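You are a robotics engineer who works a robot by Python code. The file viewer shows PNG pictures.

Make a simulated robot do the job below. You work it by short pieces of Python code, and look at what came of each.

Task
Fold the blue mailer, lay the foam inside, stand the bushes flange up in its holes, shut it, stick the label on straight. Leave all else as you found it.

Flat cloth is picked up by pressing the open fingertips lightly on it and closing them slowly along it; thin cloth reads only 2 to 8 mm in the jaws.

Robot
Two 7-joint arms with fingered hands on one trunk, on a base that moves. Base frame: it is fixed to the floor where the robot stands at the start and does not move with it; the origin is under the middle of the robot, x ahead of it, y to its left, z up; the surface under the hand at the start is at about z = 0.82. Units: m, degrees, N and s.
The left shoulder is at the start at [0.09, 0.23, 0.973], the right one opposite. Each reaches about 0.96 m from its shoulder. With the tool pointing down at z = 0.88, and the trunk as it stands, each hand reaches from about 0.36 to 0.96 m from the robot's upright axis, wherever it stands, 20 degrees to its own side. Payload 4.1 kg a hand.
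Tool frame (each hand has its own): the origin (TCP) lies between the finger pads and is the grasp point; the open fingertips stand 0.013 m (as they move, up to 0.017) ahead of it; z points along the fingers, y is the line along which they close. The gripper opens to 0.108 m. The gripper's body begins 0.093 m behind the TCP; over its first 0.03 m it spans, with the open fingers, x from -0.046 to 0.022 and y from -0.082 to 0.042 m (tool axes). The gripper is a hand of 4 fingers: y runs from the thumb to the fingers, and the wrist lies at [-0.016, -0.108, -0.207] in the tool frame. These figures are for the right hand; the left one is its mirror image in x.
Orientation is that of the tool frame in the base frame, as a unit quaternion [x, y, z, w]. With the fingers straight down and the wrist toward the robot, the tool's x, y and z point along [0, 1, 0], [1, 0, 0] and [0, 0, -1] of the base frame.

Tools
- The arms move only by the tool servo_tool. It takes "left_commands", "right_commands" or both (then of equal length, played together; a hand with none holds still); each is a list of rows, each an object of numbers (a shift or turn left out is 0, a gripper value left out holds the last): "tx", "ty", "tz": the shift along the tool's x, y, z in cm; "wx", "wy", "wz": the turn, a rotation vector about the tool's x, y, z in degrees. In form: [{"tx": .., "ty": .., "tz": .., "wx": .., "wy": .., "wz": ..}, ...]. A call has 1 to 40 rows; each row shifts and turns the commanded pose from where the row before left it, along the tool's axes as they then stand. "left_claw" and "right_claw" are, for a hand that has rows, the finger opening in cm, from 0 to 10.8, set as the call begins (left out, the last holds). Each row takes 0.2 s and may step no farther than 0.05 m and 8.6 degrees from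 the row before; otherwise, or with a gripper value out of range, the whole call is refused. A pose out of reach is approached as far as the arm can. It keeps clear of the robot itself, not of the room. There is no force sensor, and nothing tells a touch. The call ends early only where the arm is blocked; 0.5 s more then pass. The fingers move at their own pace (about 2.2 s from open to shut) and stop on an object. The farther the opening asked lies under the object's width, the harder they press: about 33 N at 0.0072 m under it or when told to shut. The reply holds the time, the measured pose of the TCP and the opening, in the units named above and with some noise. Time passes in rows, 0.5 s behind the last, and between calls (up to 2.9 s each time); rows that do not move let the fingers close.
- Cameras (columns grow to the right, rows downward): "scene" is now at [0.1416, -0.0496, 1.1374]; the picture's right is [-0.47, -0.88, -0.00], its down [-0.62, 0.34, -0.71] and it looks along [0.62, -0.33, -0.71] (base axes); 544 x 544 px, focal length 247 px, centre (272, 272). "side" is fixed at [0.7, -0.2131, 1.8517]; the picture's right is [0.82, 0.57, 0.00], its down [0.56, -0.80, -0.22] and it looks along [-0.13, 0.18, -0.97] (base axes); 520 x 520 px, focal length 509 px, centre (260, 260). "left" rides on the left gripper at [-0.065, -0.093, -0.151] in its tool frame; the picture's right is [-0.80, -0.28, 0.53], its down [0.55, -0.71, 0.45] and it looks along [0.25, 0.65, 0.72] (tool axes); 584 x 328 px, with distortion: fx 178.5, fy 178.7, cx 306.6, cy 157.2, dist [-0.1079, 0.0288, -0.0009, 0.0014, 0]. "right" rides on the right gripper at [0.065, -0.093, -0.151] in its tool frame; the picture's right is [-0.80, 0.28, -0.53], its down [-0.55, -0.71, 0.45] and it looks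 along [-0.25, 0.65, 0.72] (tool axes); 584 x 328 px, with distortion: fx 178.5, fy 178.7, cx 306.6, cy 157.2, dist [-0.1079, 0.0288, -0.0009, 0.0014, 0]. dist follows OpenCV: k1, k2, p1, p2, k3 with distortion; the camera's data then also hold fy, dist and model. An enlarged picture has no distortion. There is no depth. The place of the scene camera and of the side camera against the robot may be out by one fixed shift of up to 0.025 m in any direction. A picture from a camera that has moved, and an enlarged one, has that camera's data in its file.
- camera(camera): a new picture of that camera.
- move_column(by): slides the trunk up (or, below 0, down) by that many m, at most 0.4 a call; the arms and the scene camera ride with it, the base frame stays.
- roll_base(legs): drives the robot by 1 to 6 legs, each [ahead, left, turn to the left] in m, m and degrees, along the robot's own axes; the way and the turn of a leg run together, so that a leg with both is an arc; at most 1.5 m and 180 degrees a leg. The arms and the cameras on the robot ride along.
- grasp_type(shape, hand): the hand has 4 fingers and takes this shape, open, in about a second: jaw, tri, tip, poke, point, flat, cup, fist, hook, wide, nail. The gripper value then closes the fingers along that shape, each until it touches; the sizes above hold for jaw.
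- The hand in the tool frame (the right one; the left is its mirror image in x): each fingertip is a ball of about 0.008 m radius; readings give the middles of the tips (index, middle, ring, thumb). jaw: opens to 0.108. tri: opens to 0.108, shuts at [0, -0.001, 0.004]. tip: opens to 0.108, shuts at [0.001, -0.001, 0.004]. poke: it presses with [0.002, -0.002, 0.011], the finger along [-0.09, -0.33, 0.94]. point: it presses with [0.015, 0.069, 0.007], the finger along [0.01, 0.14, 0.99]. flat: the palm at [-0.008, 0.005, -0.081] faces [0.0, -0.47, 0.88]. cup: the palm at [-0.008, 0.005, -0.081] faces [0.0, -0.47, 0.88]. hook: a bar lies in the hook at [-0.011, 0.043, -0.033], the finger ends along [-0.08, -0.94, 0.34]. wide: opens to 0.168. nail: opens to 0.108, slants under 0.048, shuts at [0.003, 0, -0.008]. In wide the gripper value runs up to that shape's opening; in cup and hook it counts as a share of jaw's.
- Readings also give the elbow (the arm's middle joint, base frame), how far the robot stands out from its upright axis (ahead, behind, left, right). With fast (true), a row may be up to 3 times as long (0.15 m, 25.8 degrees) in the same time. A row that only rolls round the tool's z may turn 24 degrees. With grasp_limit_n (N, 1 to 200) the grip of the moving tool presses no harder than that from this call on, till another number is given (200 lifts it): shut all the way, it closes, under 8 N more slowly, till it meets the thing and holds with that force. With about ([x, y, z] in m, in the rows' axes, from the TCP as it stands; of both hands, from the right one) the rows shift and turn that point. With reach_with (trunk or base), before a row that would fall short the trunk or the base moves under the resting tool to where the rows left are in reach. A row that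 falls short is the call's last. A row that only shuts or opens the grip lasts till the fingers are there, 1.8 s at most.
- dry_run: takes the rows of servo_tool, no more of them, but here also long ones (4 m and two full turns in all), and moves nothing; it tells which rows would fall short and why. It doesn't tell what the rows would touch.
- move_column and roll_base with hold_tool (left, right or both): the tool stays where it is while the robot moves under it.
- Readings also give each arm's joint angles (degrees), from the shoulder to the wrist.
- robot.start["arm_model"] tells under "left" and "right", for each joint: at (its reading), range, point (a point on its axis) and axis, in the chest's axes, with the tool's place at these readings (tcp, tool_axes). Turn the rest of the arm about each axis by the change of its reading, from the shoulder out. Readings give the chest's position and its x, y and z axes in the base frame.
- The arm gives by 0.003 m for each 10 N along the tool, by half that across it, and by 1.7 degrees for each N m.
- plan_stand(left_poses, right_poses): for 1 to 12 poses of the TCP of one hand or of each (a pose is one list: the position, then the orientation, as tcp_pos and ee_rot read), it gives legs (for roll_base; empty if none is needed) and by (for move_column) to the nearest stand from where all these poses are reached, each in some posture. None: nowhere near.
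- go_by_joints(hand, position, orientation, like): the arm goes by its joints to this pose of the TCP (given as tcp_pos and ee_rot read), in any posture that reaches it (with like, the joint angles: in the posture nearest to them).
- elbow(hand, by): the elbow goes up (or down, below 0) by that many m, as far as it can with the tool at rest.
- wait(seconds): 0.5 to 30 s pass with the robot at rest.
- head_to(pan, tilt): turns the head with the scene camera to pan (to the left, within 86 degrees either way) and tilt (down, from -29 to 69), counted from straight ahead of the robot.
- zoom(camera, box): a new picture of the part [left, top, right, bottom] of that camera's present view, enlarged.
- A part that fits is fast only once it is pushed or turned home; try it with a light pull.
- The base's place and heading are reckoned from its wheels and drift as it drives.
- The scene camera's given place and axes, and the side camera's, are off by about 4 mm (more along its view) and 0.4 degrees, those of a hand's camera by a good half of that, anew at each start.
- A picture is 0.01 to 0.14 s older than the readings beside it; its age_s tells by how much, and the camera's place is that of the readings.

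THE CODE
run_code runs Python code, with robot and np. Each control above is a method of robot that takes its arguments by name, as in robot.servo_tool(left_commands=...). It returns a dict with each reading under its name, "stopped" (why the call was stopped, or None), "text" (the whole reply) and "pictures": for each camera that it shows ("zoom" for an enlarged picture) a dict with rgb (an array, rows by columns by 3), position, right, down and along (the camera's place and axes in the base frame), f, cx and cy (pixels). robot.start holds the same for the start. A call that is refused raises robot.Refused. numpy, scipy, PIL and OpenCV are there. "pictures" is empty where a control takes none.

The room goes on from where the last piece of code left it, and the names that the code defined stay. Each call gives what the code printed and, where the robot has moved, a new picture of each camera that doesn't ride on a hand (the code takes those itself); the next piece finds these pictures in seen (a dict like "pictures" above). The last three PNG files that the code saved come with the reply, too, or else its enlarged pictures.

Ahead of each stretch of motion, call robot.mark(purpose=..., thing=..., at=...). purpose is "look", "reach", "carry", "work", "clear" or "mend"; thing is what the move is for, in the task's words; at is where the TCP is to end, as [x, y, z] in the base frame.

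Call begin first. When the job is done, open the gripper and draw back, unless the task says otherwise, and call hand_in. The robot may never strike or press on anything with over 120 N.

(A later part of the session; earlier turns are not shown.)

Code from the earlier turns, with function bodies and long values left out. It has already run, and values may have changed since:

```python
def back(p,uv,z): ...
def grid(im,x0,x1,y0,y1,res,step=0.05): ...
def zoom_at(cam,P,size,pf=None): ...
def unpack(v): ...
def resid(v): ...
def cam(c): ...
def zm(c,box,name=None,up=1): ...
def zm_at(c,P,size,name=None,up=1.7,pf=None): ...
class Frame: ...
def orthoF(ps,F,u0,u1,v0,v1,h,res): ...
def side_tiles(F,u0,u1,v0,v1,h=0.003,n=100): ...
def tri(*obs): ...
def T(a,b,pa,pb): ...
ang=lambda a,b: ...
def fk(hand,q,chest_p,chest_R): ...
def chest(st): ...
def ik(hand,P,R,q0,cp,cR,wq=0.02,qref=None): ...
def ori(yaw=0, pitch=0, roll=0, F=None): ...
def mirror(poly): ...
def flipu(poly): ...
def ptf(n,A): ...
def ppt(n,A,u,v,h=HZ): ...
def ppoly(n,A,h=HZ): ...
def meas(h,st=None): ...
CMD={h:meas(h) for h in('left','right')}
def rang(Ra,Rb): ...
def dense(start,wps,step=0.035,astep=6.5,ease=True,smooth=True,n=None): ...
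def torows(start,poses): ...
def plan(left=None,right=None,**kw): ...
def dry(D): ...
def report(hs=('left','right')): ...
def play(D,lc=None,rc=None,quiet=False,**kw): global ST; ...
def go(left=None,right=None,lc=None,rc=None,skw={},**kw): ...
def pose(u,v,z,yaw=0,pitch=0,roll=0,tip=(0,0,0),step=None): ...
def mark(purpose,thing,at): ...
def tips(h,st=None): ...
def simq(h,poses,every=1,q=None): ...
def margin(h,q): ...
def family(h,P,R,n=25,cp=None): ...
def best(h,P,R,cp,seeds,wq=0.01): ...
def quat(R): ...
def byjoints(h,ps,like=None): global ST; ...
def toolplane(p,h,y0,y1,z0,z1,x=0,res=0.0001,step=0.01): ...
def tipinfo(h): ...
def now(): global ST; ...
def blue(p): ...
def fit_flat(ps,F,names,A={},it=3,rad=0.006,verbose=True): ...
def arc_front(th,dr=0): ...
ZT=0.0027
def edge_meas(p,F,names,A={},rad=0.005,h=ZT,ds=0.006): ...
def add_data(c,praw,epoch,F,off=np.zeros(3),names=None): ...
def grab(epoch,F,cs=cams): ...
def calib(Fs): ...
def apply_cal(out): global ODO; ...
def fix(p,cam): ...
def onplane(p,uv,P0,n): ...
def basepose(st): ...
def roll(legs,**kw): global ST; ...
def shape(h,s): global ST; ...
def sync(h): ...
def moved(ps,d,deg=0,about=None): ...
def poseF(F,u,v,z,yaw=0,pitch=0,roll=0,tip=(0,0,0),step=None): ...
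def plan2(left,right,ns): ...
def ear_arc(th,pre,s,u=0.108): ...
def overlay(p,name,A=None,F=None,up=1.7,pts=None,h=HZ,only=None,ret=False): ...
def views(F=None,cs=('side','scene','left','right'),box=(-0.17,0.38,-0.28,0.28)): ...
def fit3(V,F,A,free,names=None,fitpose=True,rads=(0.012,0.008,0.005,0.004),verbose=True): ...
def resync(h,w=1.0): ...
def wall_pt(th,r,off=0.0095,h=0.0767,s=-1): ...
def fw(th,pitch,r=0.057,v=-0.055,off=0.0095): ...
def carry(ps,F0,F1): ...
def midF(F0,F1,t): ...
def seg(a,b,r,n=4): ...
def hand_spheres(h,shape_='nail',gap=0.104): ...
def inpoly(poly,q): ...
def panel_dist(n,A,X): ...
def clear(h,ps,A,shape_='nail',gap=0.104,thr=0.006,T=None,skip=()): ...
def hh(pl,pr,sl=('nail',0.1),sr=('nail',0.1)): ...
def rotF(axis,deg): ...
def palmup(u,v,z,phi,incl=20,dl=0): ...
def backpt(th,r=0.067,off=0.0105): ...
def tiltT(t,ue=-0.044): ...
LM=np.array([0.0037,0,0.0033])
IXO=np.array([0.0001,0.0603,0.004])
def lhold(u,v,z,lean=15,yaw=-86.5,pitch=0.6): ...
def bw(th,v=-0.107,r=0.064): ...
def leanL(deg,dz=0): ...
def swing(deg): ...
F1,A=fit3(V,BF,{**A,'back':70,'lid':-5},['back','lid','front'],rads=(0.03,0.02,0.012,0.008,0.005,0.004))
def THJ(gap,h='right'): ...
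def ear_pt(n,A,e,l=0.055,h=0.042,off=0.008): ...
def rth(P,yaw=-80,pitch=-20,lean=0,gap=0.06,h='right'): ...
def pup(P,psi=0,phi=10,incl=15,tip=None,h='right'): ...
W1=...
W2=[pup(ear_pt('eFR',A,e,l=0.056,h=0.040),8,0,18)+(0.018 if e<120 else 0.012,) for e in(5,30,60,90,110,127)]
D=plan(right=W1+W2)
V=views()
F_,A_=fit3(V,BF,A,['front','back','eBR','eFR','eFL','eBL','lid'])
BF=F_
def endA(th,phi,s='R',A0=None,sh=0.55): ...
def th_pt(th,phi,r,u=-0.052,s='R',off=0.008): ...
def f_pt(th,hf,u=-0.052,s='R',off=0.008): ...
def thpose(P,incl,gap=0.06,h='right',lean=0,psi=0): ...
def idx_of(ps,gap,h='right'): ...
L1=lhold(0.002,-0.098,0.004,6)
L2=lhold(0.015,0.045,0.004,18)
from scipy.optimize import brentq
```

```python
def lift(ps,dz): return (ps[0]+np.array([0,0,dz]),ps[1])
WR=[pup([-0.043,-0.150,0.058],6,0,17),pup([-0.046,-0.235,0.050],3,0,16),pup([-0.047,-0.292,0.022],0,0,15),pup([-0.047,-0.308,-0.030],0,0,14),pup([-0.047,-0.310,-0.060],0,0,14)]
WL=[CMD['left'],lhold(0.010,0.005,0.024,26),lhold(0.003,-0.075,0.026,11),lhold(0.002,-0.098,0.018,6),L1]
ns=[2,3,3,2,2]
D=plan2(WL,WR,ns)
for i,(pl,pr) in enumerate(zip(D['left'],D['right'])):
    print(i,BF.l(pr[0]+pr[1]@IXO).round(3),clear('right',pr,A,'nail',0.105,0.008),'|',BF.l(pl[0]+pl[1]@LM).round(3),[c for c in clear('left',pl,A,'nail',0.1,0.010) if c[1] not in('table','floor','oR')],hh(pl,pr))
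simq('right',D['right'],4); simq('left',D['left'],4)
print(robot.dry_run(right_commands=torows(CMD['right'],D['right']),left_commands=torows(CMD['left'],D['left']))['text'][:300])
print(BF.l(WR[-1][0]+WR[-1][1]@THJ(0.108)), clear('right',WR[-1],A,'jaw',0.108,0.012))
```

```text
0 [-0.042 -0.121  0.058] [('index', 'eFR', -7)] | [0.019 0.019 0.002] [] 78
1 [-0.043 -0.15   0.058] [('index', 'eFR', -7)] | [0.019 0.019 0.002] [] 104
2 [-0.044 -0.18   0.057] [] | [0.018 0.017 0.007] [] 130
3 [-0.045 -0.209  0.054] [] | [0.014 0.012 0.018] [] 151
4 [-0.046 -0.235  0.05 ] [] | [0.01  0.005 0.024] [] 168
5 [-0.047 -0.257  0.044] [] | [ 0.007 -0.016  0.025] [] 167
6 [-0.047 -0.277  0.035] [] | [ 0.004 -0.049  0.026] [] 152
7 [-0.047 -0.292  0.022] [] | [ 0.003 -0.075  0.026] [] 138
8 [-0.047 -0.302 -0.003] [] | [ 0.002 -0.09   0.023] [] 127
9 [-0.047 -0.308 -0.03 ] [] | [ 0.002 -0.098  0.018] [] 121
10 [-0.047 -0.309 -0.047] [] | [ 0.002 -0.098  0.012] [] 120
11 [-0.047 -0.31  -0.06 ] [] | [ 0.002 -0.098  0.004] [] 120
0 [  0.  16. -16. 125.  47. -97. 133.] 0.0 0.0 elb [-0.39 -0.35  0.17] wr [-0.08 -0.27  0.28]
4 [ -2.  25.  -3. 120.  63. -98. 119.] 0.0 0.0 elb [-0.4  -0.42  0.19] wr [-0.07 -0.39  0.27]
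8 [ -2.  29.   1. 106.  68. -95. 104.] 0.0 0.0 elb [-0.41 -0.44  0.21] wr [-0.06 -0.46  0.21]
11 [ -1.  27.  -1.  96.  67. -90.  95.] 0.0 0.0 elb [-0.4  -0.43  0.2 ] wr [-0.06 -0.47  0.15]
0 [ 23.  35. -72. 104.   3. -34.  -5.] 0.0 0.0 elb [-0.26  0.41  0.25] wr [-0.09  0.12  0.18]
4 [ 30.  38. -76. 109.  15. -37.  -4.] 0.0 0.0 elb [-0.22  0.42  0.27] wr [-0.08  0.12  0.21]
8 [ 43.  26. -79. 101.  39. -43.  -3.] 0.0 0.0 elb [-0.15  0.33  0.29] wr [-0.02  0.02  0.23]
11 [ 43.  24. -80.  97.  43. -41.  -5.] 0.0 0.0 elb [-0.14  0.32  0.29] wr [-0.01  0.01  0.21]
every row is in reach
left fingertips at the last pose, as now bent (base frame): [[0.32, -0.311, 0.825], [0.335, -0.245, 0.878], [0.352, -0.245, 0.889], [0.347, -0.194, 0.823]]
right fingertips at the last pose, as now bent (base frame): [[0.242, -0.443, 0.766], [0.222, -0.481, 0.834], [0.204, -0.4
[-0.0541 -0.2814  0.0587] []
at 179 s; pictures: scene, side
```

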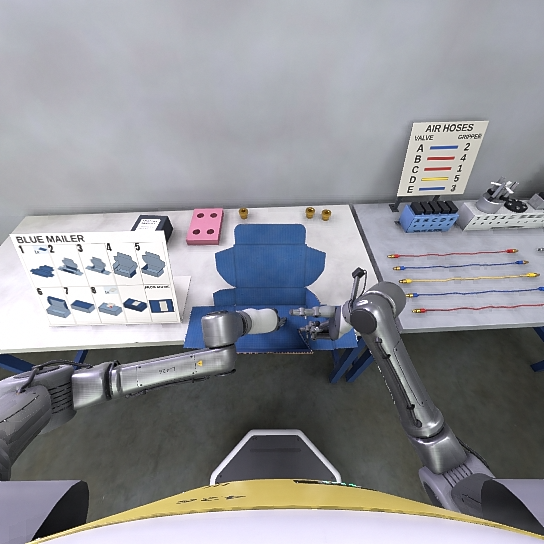

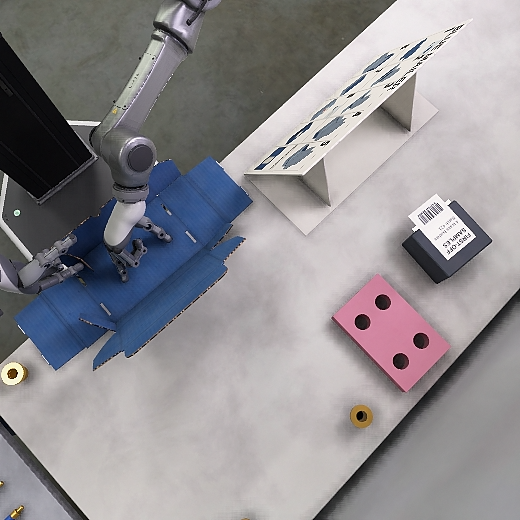

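```python
WL=[CMD['left'],lhold(0.010,0.005,0.024,26),lhold(0.004,-0.065,0.026,13),lhold(0.002,-0.094,0.022,7),lhold(0.002,-0.098,0.017,6)]
D=plan2(WL,WR,[2,3,3,2,2])
mark('reach','mailer: right end wall',WR[-1][0])
play(D)
shape('right','jaw'); report()
V=views(); F_,A_=fit3(V,BF,A,['front','back','eBR','eFR','eFL','eBL','lid'])
overlay(zm_at('side',BF.w([0.0,-0.16,0.04]),0.4),'a.png',A_,F_,h=ZT); overlay(zm_at('scene',BF.w([0.0,-0.16,0.04]),0.4),'b.png',A_,F_,h=ZT); overlay(cam('right'),'c.png',A_,F_,h=ZT)
```

```text
t 183.1 rows 12
left BF [-0.0037 -0.097   0.0195] err mm [-1.7  1.2 -0.4] deg [ 0.3  0.2 -0.2] gap 0.0979 nail q [43.6, 25.5, -79.7, 100.1, 41.8, -43.3, -2.4] elbow [-0.14  0.32  0.3 ]
right BF [-0.0469 -0.299  -0.0022] err mm [ 0.2  0.3 -1.7] deg [-0.1 -0.3 -0.1] gap 0.1053 nail q [-1.8, 28.2, -2.1, 97.2, 66.8, -89.8, 95.8] elbow [-0.4  -0.44  0.2 ]
None jaw 0.0993 [[0.0076, 0.0611, 0.0029], [-0.0101, 0.0539, 0.0046], [-0.0275, 0.055, 0.0011], [-0.0068, -0.0609, 0.0024]]
left BF [-0.0037 -0.0971  0.0194] err mm [-1.6  1.1 -0.5] deg [ 0.3  0.2 -0.2] gap 0.0979 nail q [43.6, 25.4, -79.7, 100.0, 41.8, -43.3, -2.4] elbow [-0.14  0.33  0.29]
right BF [-0.0469 -0.2988 -0.0023] err mm [ 0.2  0.5 -1.8] deg [-0.1 -0.3 -0.1] gap 0.0993 jaw q [-1.8, 28.1, -2.1, 97.2, 66.8, -89.8, 95.8] elbow [-0.41 -0.44  0.2 ]
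pose [ 0.3546 -0.1542] -12.75 vs BF [ 0.0003 -0.0002] mad 0.49 {'front': (np.float64(64.5), 42), 'back': (np.float64(65.0), 9), 'eBR': (np.float64(62.8), 19), 'eFR': (np.float64(74.0), 16), 'eFL': (np.float64(0.7), 21), 'eBL': (np.float64(5.4), 56), 'lid': (np.float64(-0.2), 2)}
at 184 s; pictures: scene, side, a.png, b.png, c.png
```

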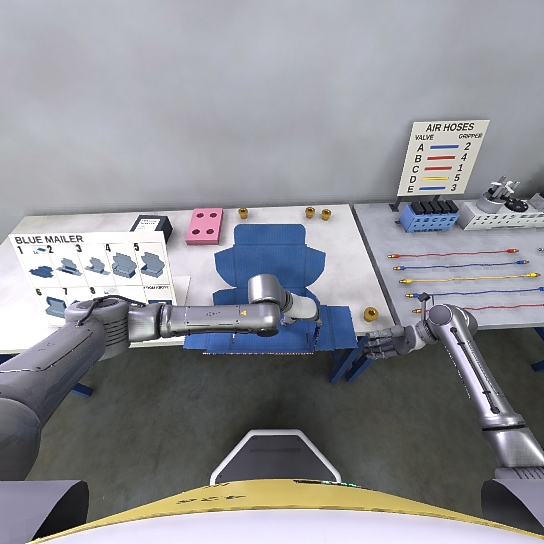

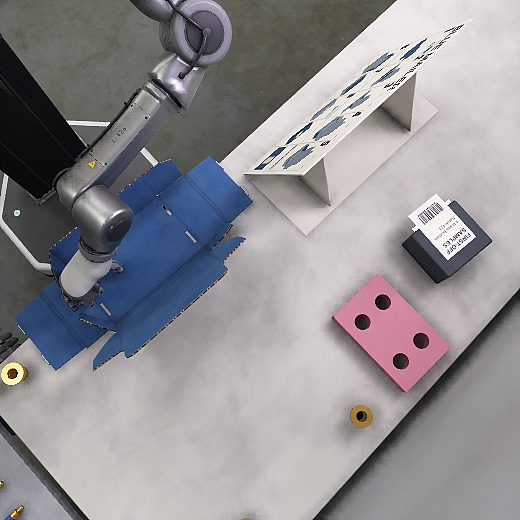

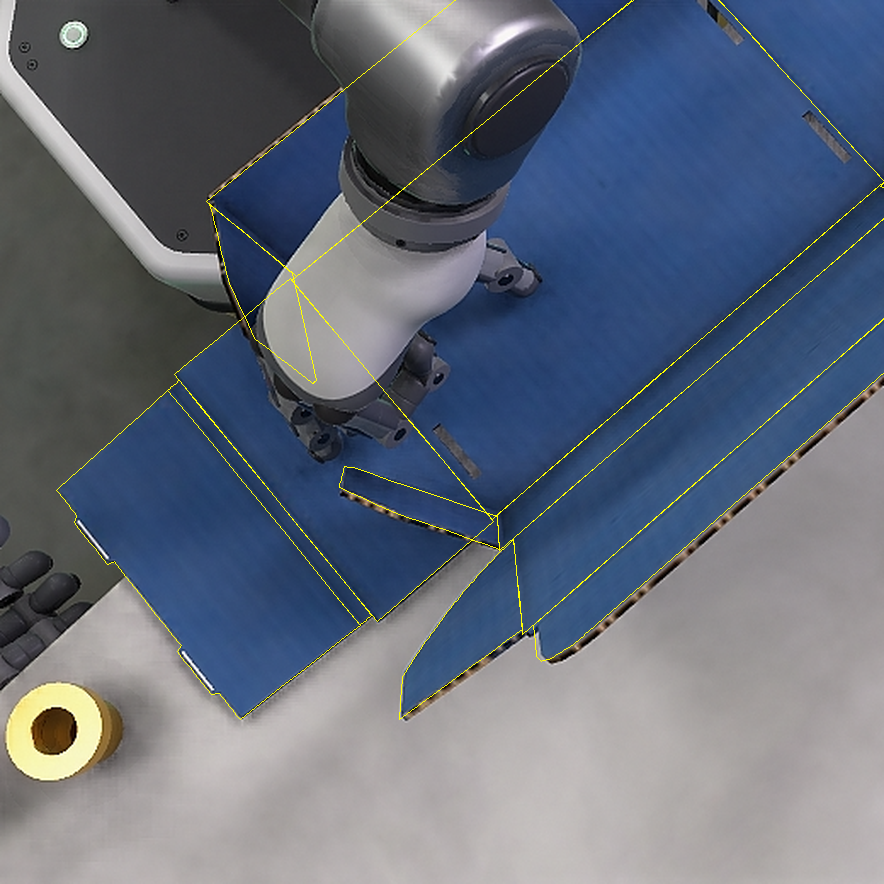

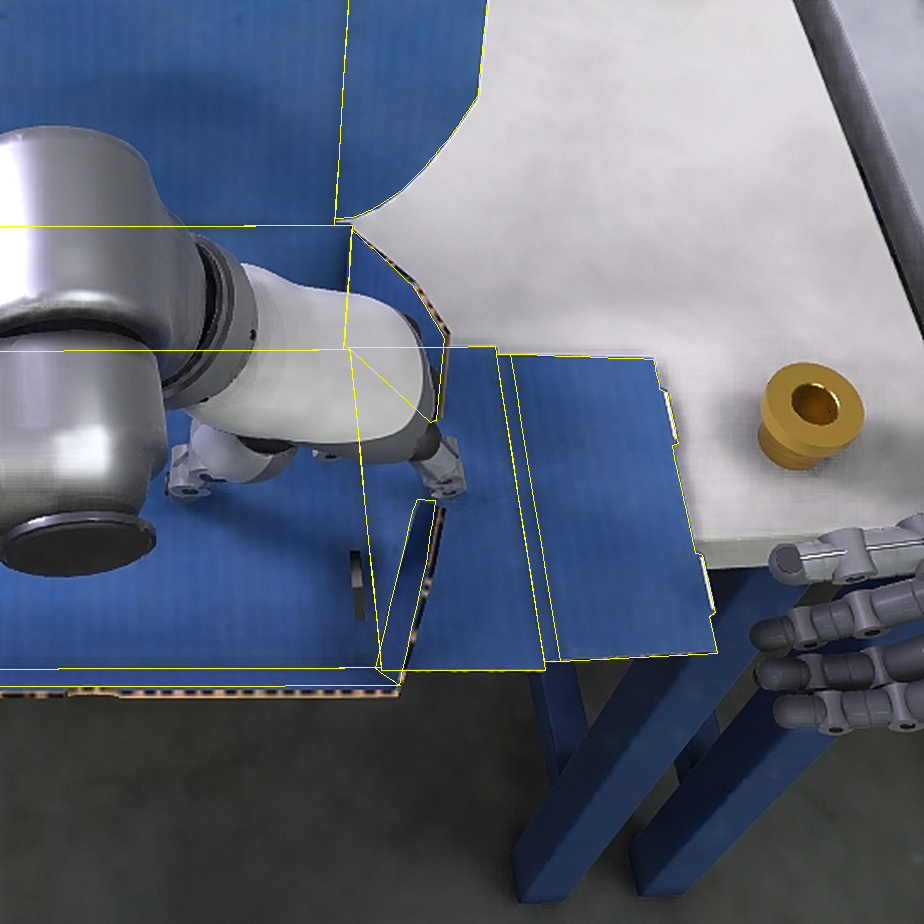

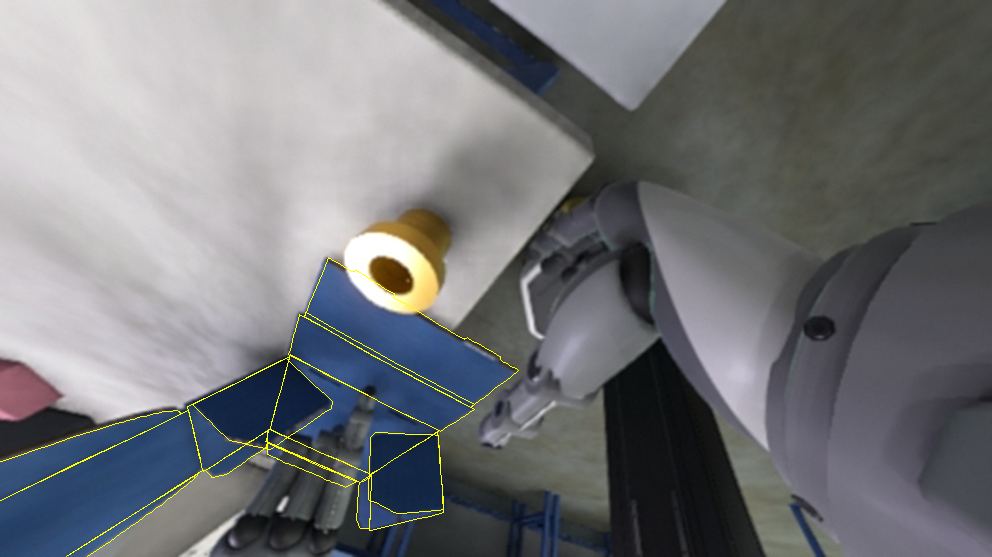

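```python
BF=F_; A=A_
L1=lhold(0.003,-0.098,0.0035,6)
WR=[thpose([-0.052,-0.284,0.000],14),thpose([-0.052,-0.277,-0.019],14),thpose([-0.052,-0.252,-0.020],14),thpose([-0.052,-0.248,-0.008],14)]
WR+=[thpose(th_pt(0,phi,0.052),inc) for phi,inc in((20,15),(50,16),(80,18),(102,19))]
WL=[lhold(0.003,-0.098,0.010,6)]+[L1]*7
D=plan2(WL,WR,[3,2,2,1,2,2,2,2])
for i,(pl,pr) in enumerate(zip(D['left'],D['right'])):
    print(i,BF.l(pr[0]+pr[1]@THJ(0.06)).round(3),clear('right',pr,A,'jaw',0.06,0.006) if i<8 else clear('right',pr,A,'jaw',0.06,0.006,skip=('iR','sR')),hh(pl,pr,sr=('jaw',0.06)))
q=simq('right',D['right'],4)
mark('work','mailer: right inner panel',WR[-1][0])
play(D,rc=6)
tipinfo('right'); tipinfo('left')
zm_at('side',BF.w([0.0,-0.16,0.04]),0.3,'a.png'); zm_at('scene',BF.w([0.0,-0.16,0.04]),0.3,'b.png'); overlay(cam('right'),'c.png',endA(0,102),BF,h=ZT)
```

```text
0 [-0.051 -0.287  0.023] [] 122
1 [-0.052 -0.286  0.011] [] 122
2 [-0.052 -0.284  0.   ] [] 123
3 [-0.052 -0.281 -0.012] [] 122
4 [-0.052 -0.277 -0.019] [] 119
5 [-0.052 -0.265 -0.02 ] [] 108
6 [-0.052 -0.252 -0.02 ] [('thumb', 'iR', 3)] 97
7 [-0.052 -0.248 -0.008] [('thumb', 'iR', -5)] 92
8 [-0.052 -0.249  0.002] [] 90
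9 [-0.052 -0.249  0.012] [] 89
10 [-0.052 -0.245  0.025] [] 85
11 [-0.052 -0.238  0.039] [] 79
12 [-0.052 -0.227  0.05 ] [] 72
13 [-0.052 -0.214  0.057] [] 64
14 [-0.052 -0.204  0.06 ] [] 56
15 [-0.052 -0.193  0.061] [] 50
0 [ -1.  28.  -3.  95.  66. -89.  94.] 0.0 0.0 elb [-0.4  -0.43  0.2 ] wr [-0.06 -0.47  0.14]
4 [ -0.  25.  -5.  88.  65. -85.  90.] 0.0 0.0 elb [-0.39 -0.42  0.19] wr [-0.07 -0.46  0.1 ]
8 [ -1.  24.  -6.  94.  62. -86.  96.] 0.0 0.0 elb [-0.4  -0.41  0.19] wr [-0.07 -0.43  0.12]
12 [ -2.  24.  -7. 106.  59. -91. 105.] 0.0 0.0 elb [-0.41 -0.41  0.19] wr [-0.07 -0.41  0.18]
15 [ -2.  22. -10. 110.  55. -92. 110.] 0.0 0.0 elb [-0.41 -0.4   0.18] wr [-0.07 -0.37  0.2 ]
t 187.9 rows 16
left BF [-0.0011 -0.1001  0.0125] err mm [-0.1 -1.9  6.1] deg [-0.   0.4 -0.1] gap 0.0974 nail q [43.5, 24.7, -79.9, 98.3, 42.0, -42.1, -3.2] elbow [-0.15  0.32  0.29]
right BF [-0.0482 -0.2084  0.0256] err mm [ 1.   0.2 -1. ] deg [ 0.  -0.2 -0.3] gap 0.0629 jaw q [-2.3, 22.7, -9.9, 110.5, 54.9, -91.8, 110.3] elbow [-0.41 -0.4   0.19]
right [[0.0091, 0.0366, 0.0046], [-0.0097, 0.0388, 0.0036], [-0.0042, -0.0417, 0.0032]]
   BF [[-0.0389, -0.2159, -0.0105], [-0.0577, -0.2176, -0.0123], [-0.0527, -0.1918, 0.064]]
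left [[0.0003, 0.056, 0.0044], [0.0104, -0.0036, -0.0516], [0.0071, -0.0583, 0.0018]]
   BF [[0.0031, -0.156, 0.0091], [0.0032, -0.0953, 0.0649], [0.0026, -0.0415, 0.0105]]
at 188 s; pictures: scene, side, a.png, b.png, c.png
```

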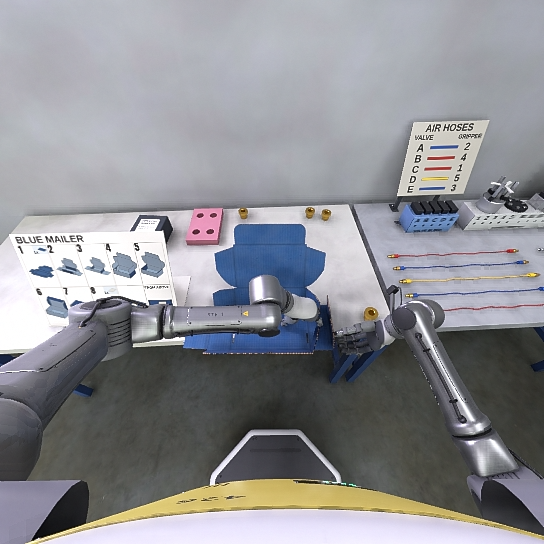

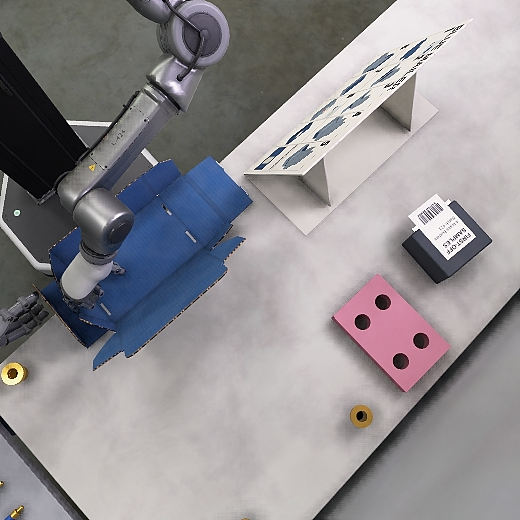

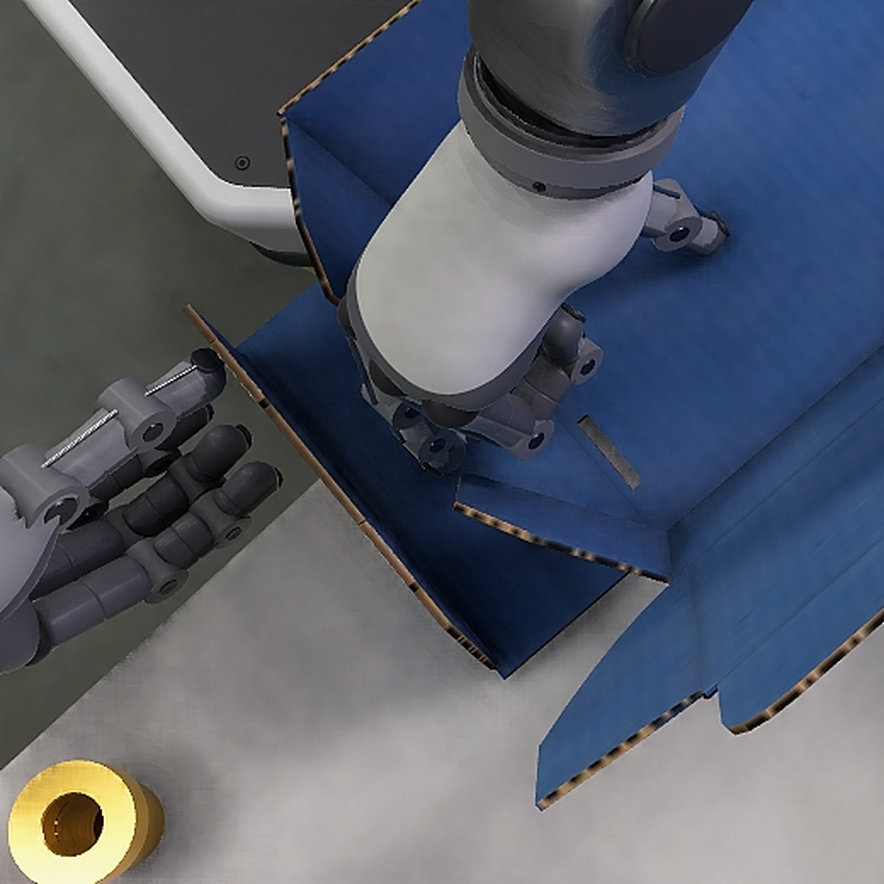

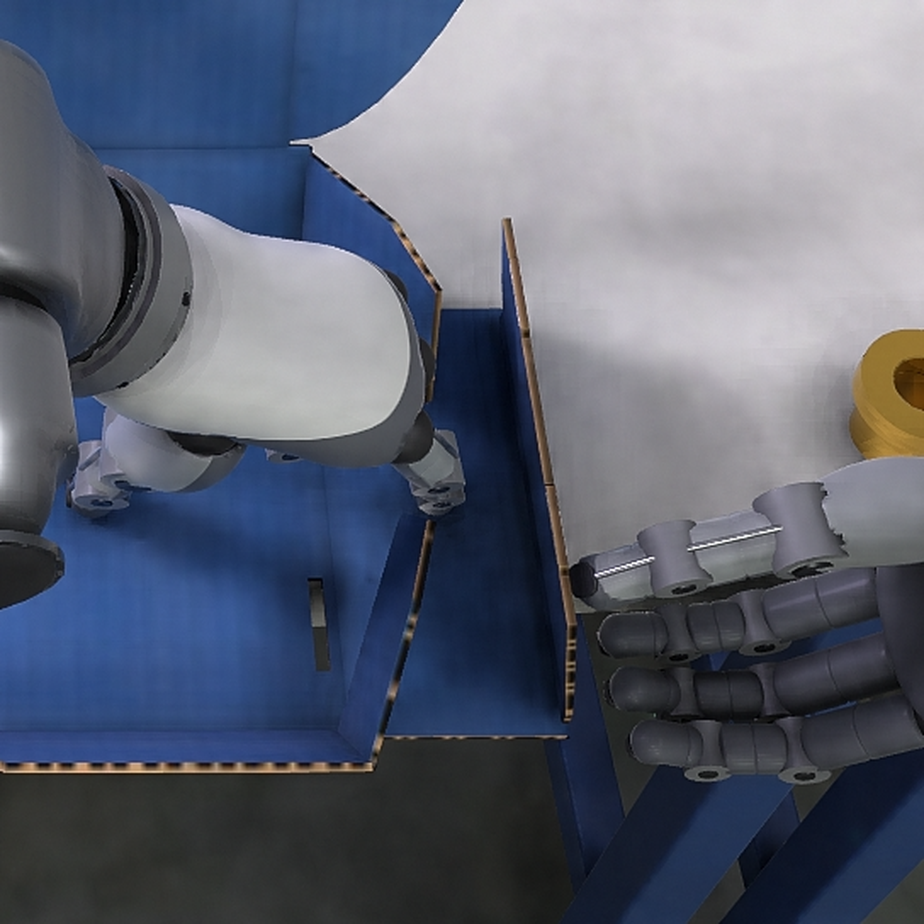

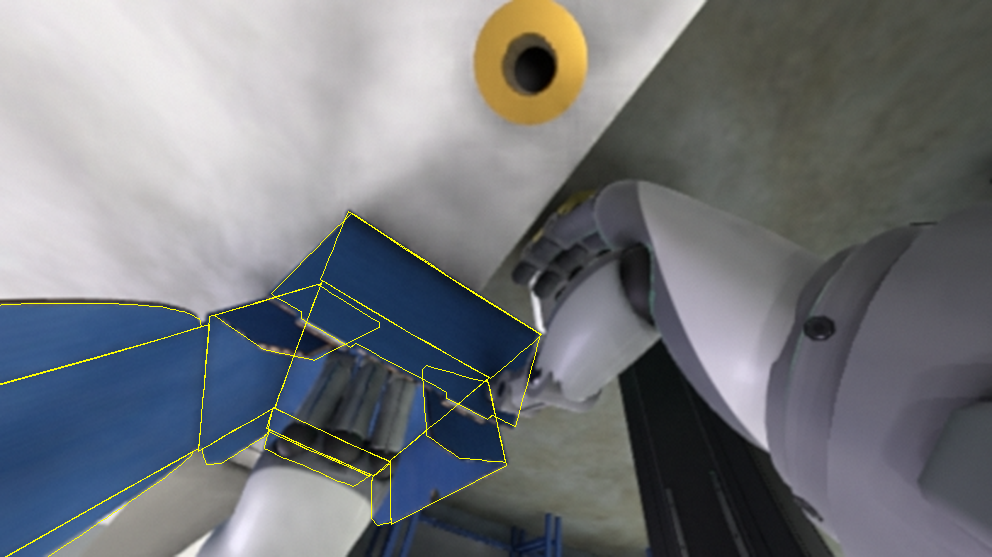

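```python
L2=lhold(0.015,0.042,0.003,14)
R48=thpose(th_pt(0,46,0.050),16)
WR=[R48]*5
WL=[CMD['left'],lhold(0.003,-0.090,0.023,6),lhold(0.009,0.0,0.026,11),lhold(0.015,0.040,0.017,14),L2]
D=plan2(WL,WR,[2,2,3,2,2])
for i,(pl,pr) in enumerate(zip(D['left'],D['right'])):
    print(i,BF.l(pl[0]+pl[1]@LM).round(3),[c for c in clear('left',pl,endA(0,55),'nail',0.1,0.008) if c[1] not in('table','floor','oR')])
mark('reach','mailer: floor',L2[0])
play(D)
V=views(); F_,A_=fit3(V,BF,endA(0,52),['front','back','eBR','eFR','oR','sR','iR'])
overlay(zm_at('side',BF.w([0.0,-0.16,0.04]),0.3),'a.png',A_,F_,h=ZT); overlay(zm_at('scene',BF.w([0.0,-0.16,0.04]),0.3),'b.png',A_,F_,h=ZT); overlay(cam('right'),'c.png',A_,F_,h=ZT)
```

```text
0 [ 0.003 -0.098  0.003] []
1 [ 0.003 -0.098  0.003] []
2 [ 0.003 -0.096  0.013] []
3 [ 0.003 -0.09   0.023] []
4 [ 0.004 -0.069  0.025] []
5 [ 0.006 -0.032  0.026] []
6 [0.009 0.    0.026] []
7 [0.013 0.025 0.023] []
8 [0.015 0.04  0.017] []
9 [0.015 0.041 0.011] []
10 [0.015 0.042 0.003] []
t 190.7 rows 11
left BF [0.0086 0.0399 0.0132] err mm [-2.  -1.9  7.9] deg [0.6 0.3 0. ] gap 0.1011 nail q [37.9, 42.7, -79.7, 108.2, 35.9, -34.3, -8.2] elbow [-0.19  0.44  0.32]
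right BF [-0.0475 -0.2526 -0.001 ] err mm [ 1.7 -0.8  0.4] deg [ 0.1  0.2 -0.1] gap 0.0603 jaw q [-2.4, 24.9, -6.0, 102.0, 61.0, -88.8, 101.6] elbow [-0.41 -0.41  0.19]
pose [ 0.3544 -0.1539] -12.85 vs BF [-0.0003  0.0003] mad 0.52 {'front': (np.float64(65.2), 65), 'back': (np.float64(64.9), 8), 'eBR': (np.float64(62.5), 22), 'eFR': (np.float64(73.6), 25), 'oR': (np.float64(-0.2), 49), 'sR': (np.float64(89.6), 10), 'iR': (np.float64(-50.2), 86)}
at 191 s; pictures: scene, side, a.png, b.png, c.png
```

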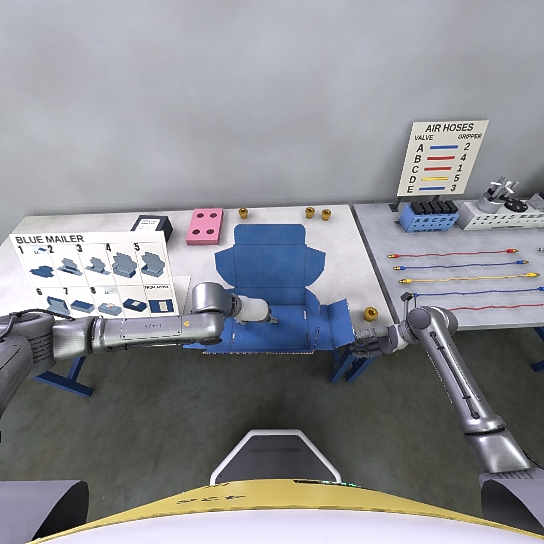

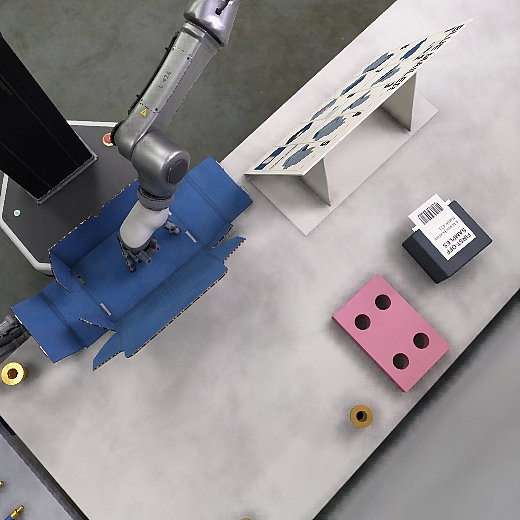

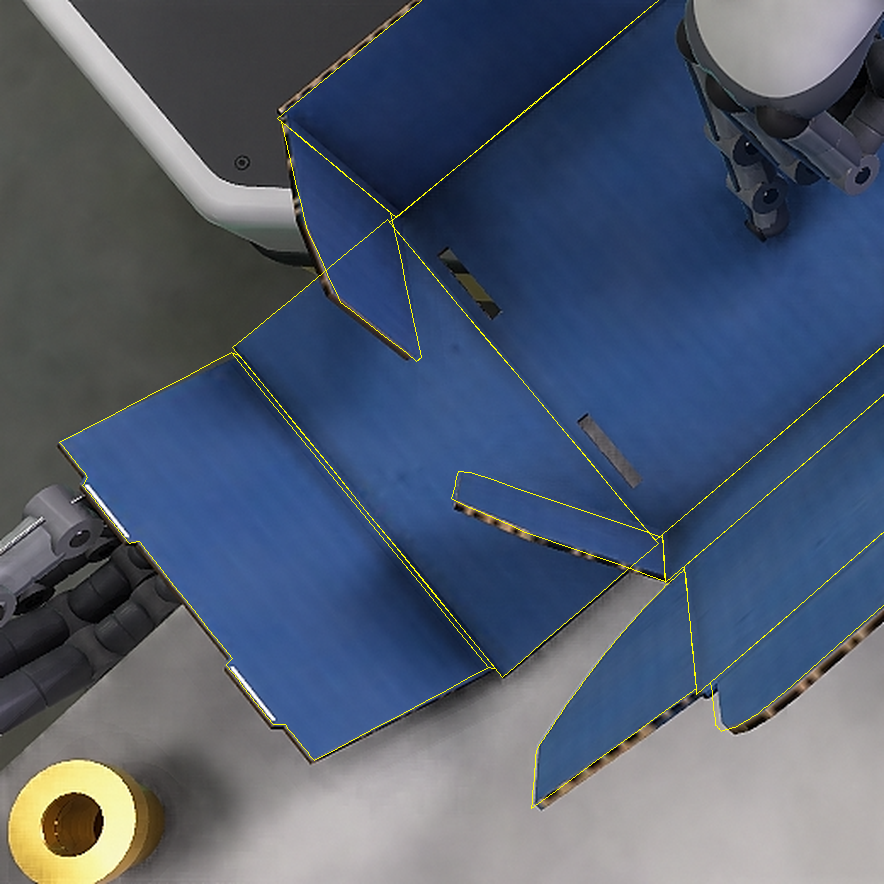

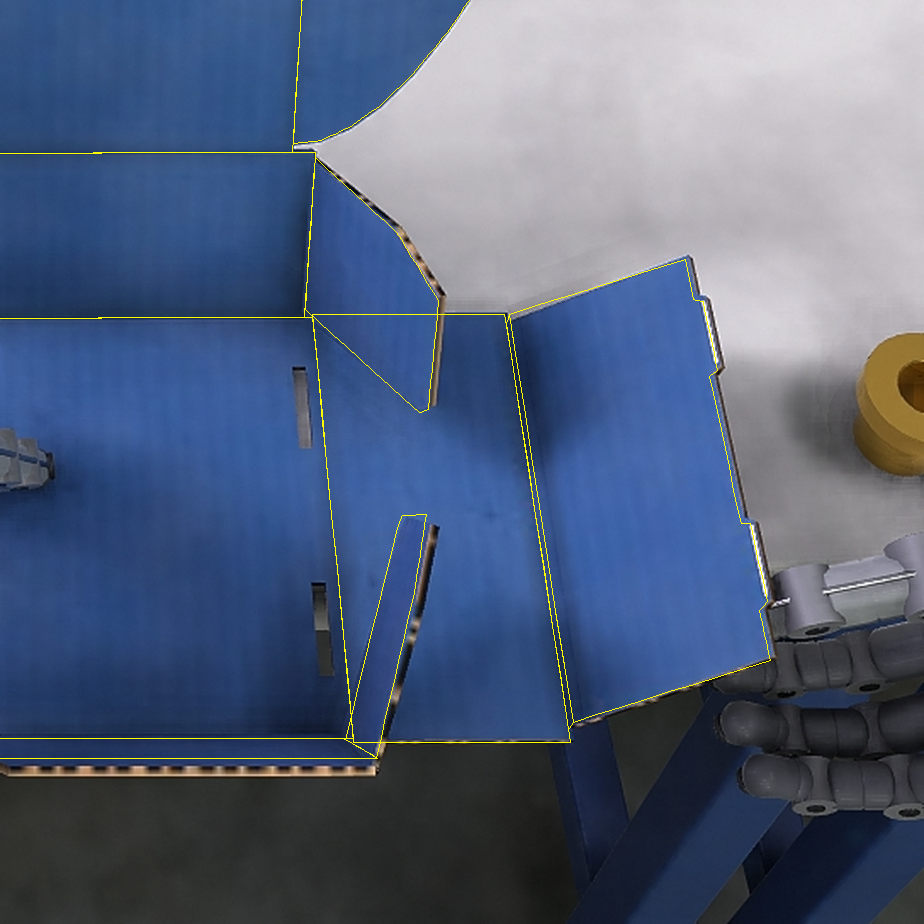

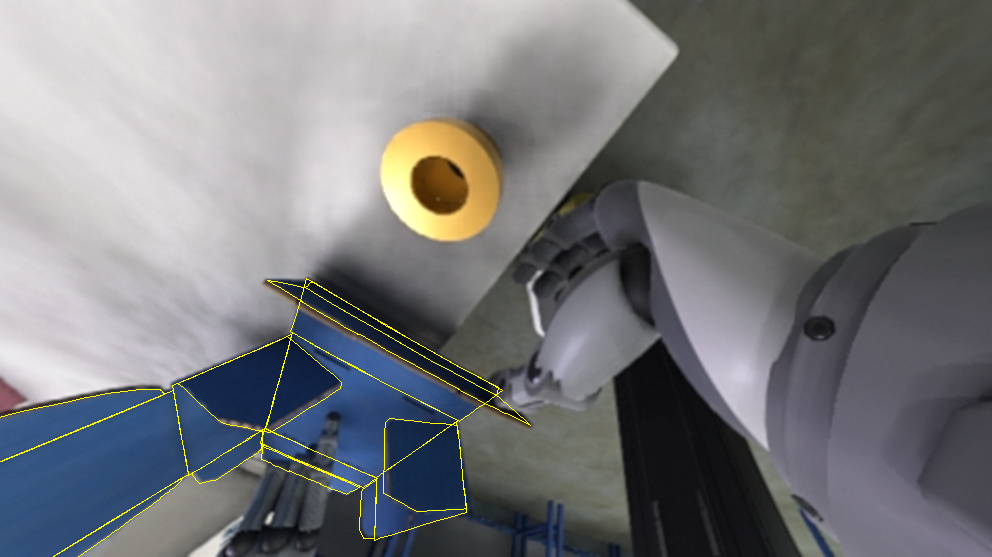

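```python
def cradle(th,phi,r,dist=0.077,s='R',u=-0.052,mininc=14):
    P=th_pt(th,phi,r,u,s); sv=-1 if s=='R' else 1
    hf=brentq(lambda x:np.linalg.norm(f_pt(th,x,u,s)-P)-dist,-0.03,0.069); d=f_pt(th,hf,u,s)-P; inc=np.degrees(np.arctan2(sv*d[1],-d[2]))
    return thpose(P,max(inc,mininc),dist-0.016,'right' if s=='R' else 'left')
WR=[cradle(0,72,0.049,mininc=16)]+[cradle(th,phi,0.047) for th,phi in((10,82),(25,85),(42,87),(55,88),(70,88),(81,89),(90,92))]
D=plan(right=WR,step=0.02,astep=6)
for i,pr in enumerate(D['right']): print(i,BF.l(pr[0]+pr[1]@THJ(0.061)).round(3),idx_of(pr,0.061).round(3),[c for c in clear('right',pr,A,'jaw',0.06,0.006) if c[1]=='table'],hh(meas('left'),pr,sr=('jaw',0.06)))
q=simq('right',D['right'],4)
mark('work','mailer: right end wall',WR[-1][0])
play(D)
tipinfo('right'); tipinfo('left')
zm_at('side',BF.w([0.0,-0.11,0.04]),0.3,'a.png'); zm_at('scene',BF.w([0.0,-0.11,0.04]),0.3,'b.png'); overlay(cam('right'),'c.png',endA(90,92),BF,h=ZT)
```

```text
0 [-0.052 -0.23   0.042] [-0.04  -0.251 -0.032] [] 201
1 [-0.052 -0.216  0.054] [-0.04  -0.236 -0.02 ] [] 188
2 [-0.052 -0.202  0.067] [-0.04  -0.22  -0.008] [] 177
3 [-0.052 -0.188  0.08 ] [-0.04  -0.205  0.005] [] 166
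4 [-0.052 -0.172  0.09 ] [-0.04  -0.189  0.016] [] 153
5 [-0.052 -0.154  0.098] [-0.04  -0.171  0.023] [] 138
6 [-0.052 -0.131  0.102] [-0.04  -0.154  0.029] [] 120
7 [-0.052 -0.118  0.103] [-0.04  -0.148  0.032] [] 109
8 [-0.052 -0.109  0.102] [-0.04  -0.146  0.035] [] 101
9 [-0.052 -0.1    0.1  ] [-0.04  -0.143  0.037] [] 93
10 [-0.052 -0.09   0.097] [-0.04  -0.14   0.039] [] 84
11 [-0.052 -0.081  0.094] [-0.04  -0.136  0.04 ] [] 75
12 [-0.052 -0.072  0.088] [-0.04  -0.133  0.041] [] 67
13 [-0.052 -0.068  0.085] [-0.04  -0.131  0.04 ] [] 63
0 [ -2.  25.  -6. 103.  61. -89. 103.] 0.0 0.0 elb [-0.41 -0.41  0.19] wr [-0.07 -0.41  0.17]
4 [ -2.  21.  -9. 113.  59. -93. 112.] 0.0 0.0 elb [-0.41 -0.39  0.18] wr [-0.07 -0.36  0.21]
8 [   2.   18.  -21.  121.   40. -101.  128.] 0.0 0.0 elb [-0.38 -0.36  0.18] wr [-0.07 -0.26  0.27]
12 [  14.   20.  -43.  120.   27. -113.  147.] 0.0 0.0 elb [-0.3  -0.36  0.19] wr [-0.07 -0.14  0.3 ]
13 [  17.   23.  -47.  120.   29. -113.  152.] 0.0 0.0 elb [-0.29 -0.37  0.2 ] wr [-0.07 -0.13  0.3 ]
t 194.0 rows 14
right BF [-0.0504 -0.1018  0.0677] err mm [-1.3 -0.2  2.1] deg [ 0.5  0.2 -0. ] gap 0.0532 jaw q [13.9, 18.6, -43.3, 119.7, 24.0, -115.6, 146.7] elbow [-0.3  -0.35  0.19]
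right [[0.0085, 0.0334, 0.0052], [-0.0109, 0.034, 0.0039], [-0.004, -0.0372, 0.0034]]
   BF [[-0.0419, -0.1261, 0.0442], [-0.0613, -0.1273, 0.0449], [-0.0545, -0.0695, 0.0864]]
left [[0.0007, 0.0616, 0.0025], [0.0104, -0.0036, -0.0516], [0.0067, -0.0589, 0.0026]]
   BF [[0.0153, -0.0194, 0.0098], [0.0075, 0.0458, 0.0643], [0.0139, 0.1012, 0.0105]]
at 194 s; pictures: scene, side, a.png, b.png, c.png
```

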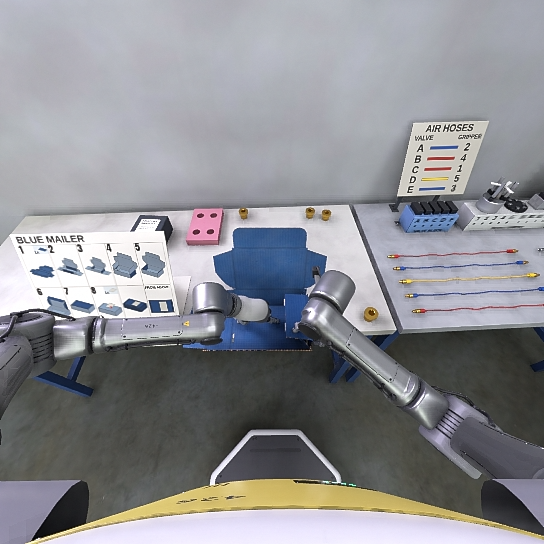

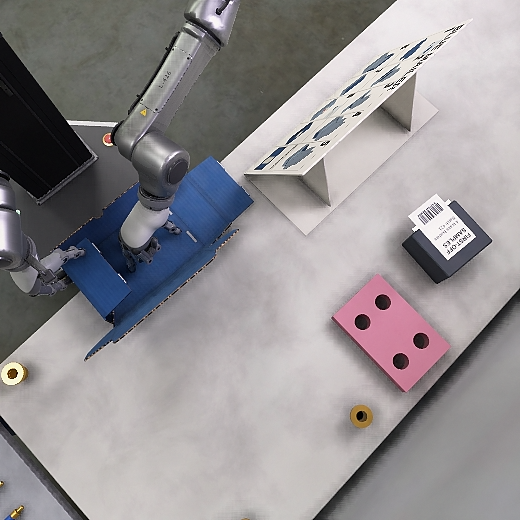

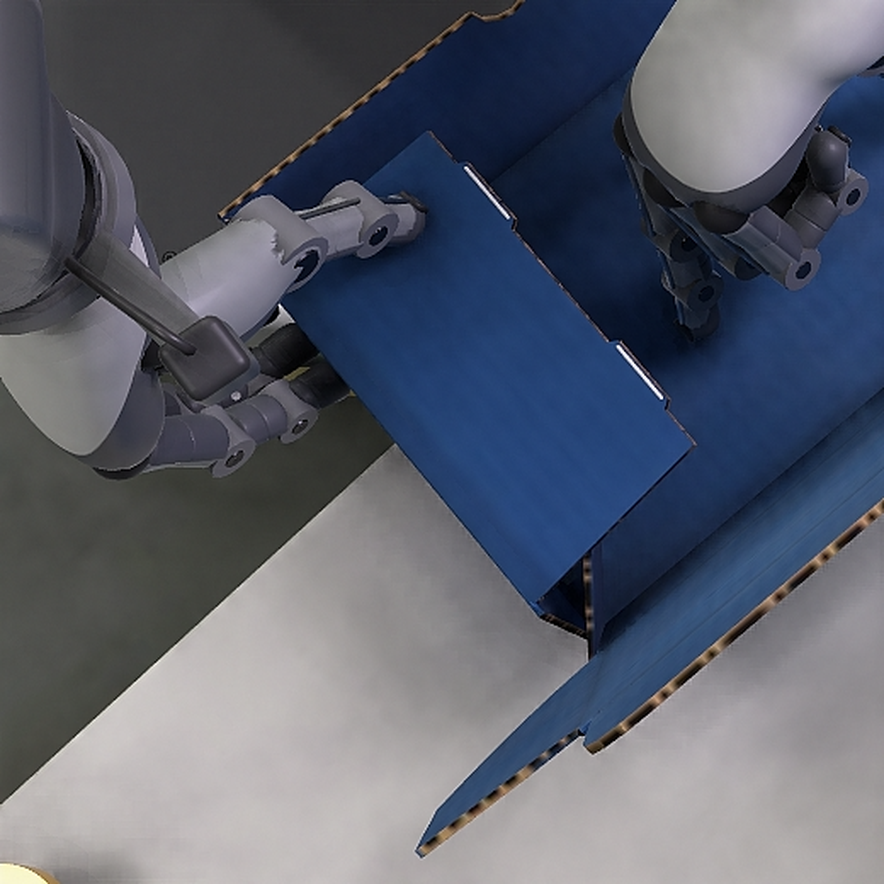

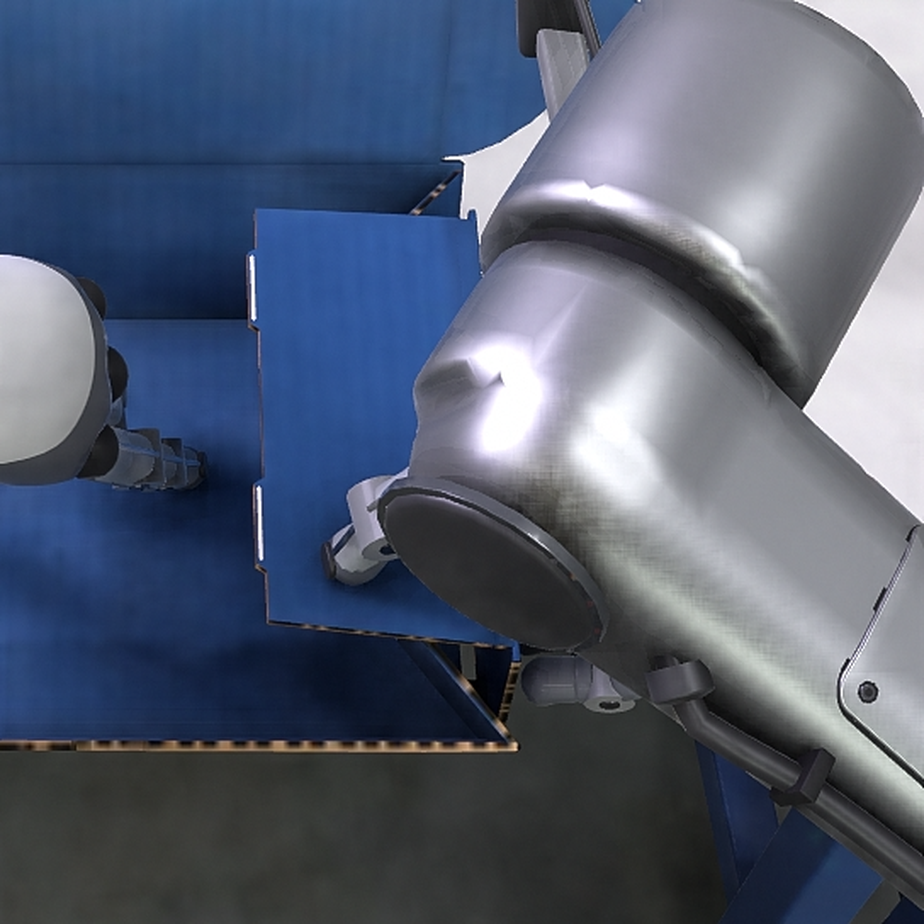

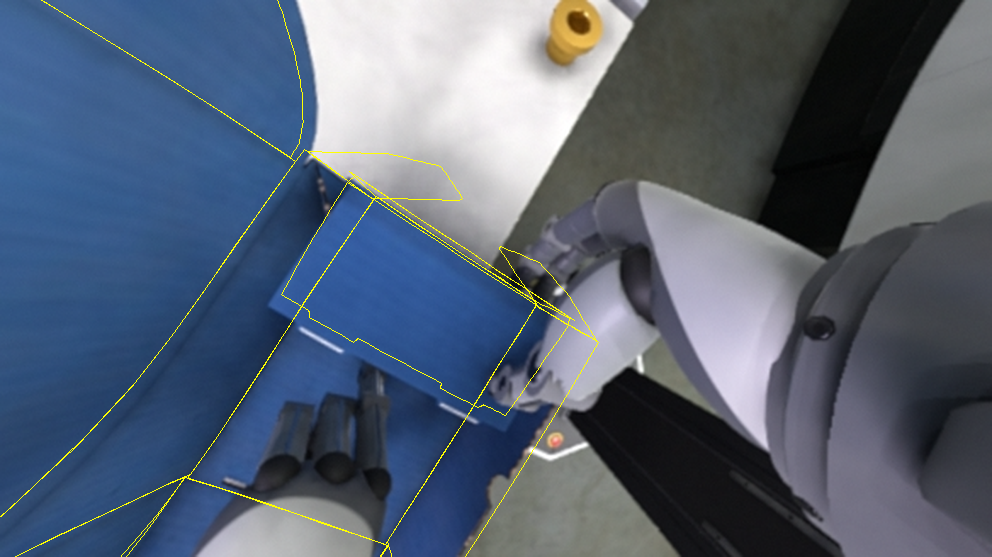

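```python
A1={**endA(97,88),'front':72,'back':72,'eFR':125,'eBR':120}
V=views(box=(-0.15,0.25,-0.2,0.2))
F_,A_=fit3(V,BF,A1,['front','back','oR','iR','lid'])
print(A_)
overlay(zm_at('side',BF.w([0.0,-0.11,0.04]),0.25),'a.png',A_,F_,h=ZT); overlay(zm_at('scene',BF.w([0.0,-0.11,0.04]),0.25),'b.png',A_,F_,h=ZT); zm_at('left',BF.w([0.0,-0.10,0.04]),0.25,'c.png')
```

```text
pose [ 0.3558 -0.1542] -12.81 vs BF [0.0012 0.0003] mad 0.55 {'front': (np.float64(70.2), 49), 'back': (np.float64(73.7), 10), 'oR': (np.float64(94.0), 13), 'iR': (np.float64(-195.4), 16), 'lid': (np.float64(-3.6), 4)}
{'front': np.float64(70.16051921299032), 'eBL': np.float64(5.408894885416993), 'eBR': 120, 'back': np.float64(73.7014130582734), 'lid': np.float64(-3.585650671636771), 'dL': 0, 'eFL': np.float64(0.6582661691854632), 'eFR': 125, 'oR': np.float64(94.00888336143734), 'sR': 48.400000000000006, 'iR': np.float64(-195.41825982459946)}
at 194 s; pictures: a.png, b.png, c.png
```

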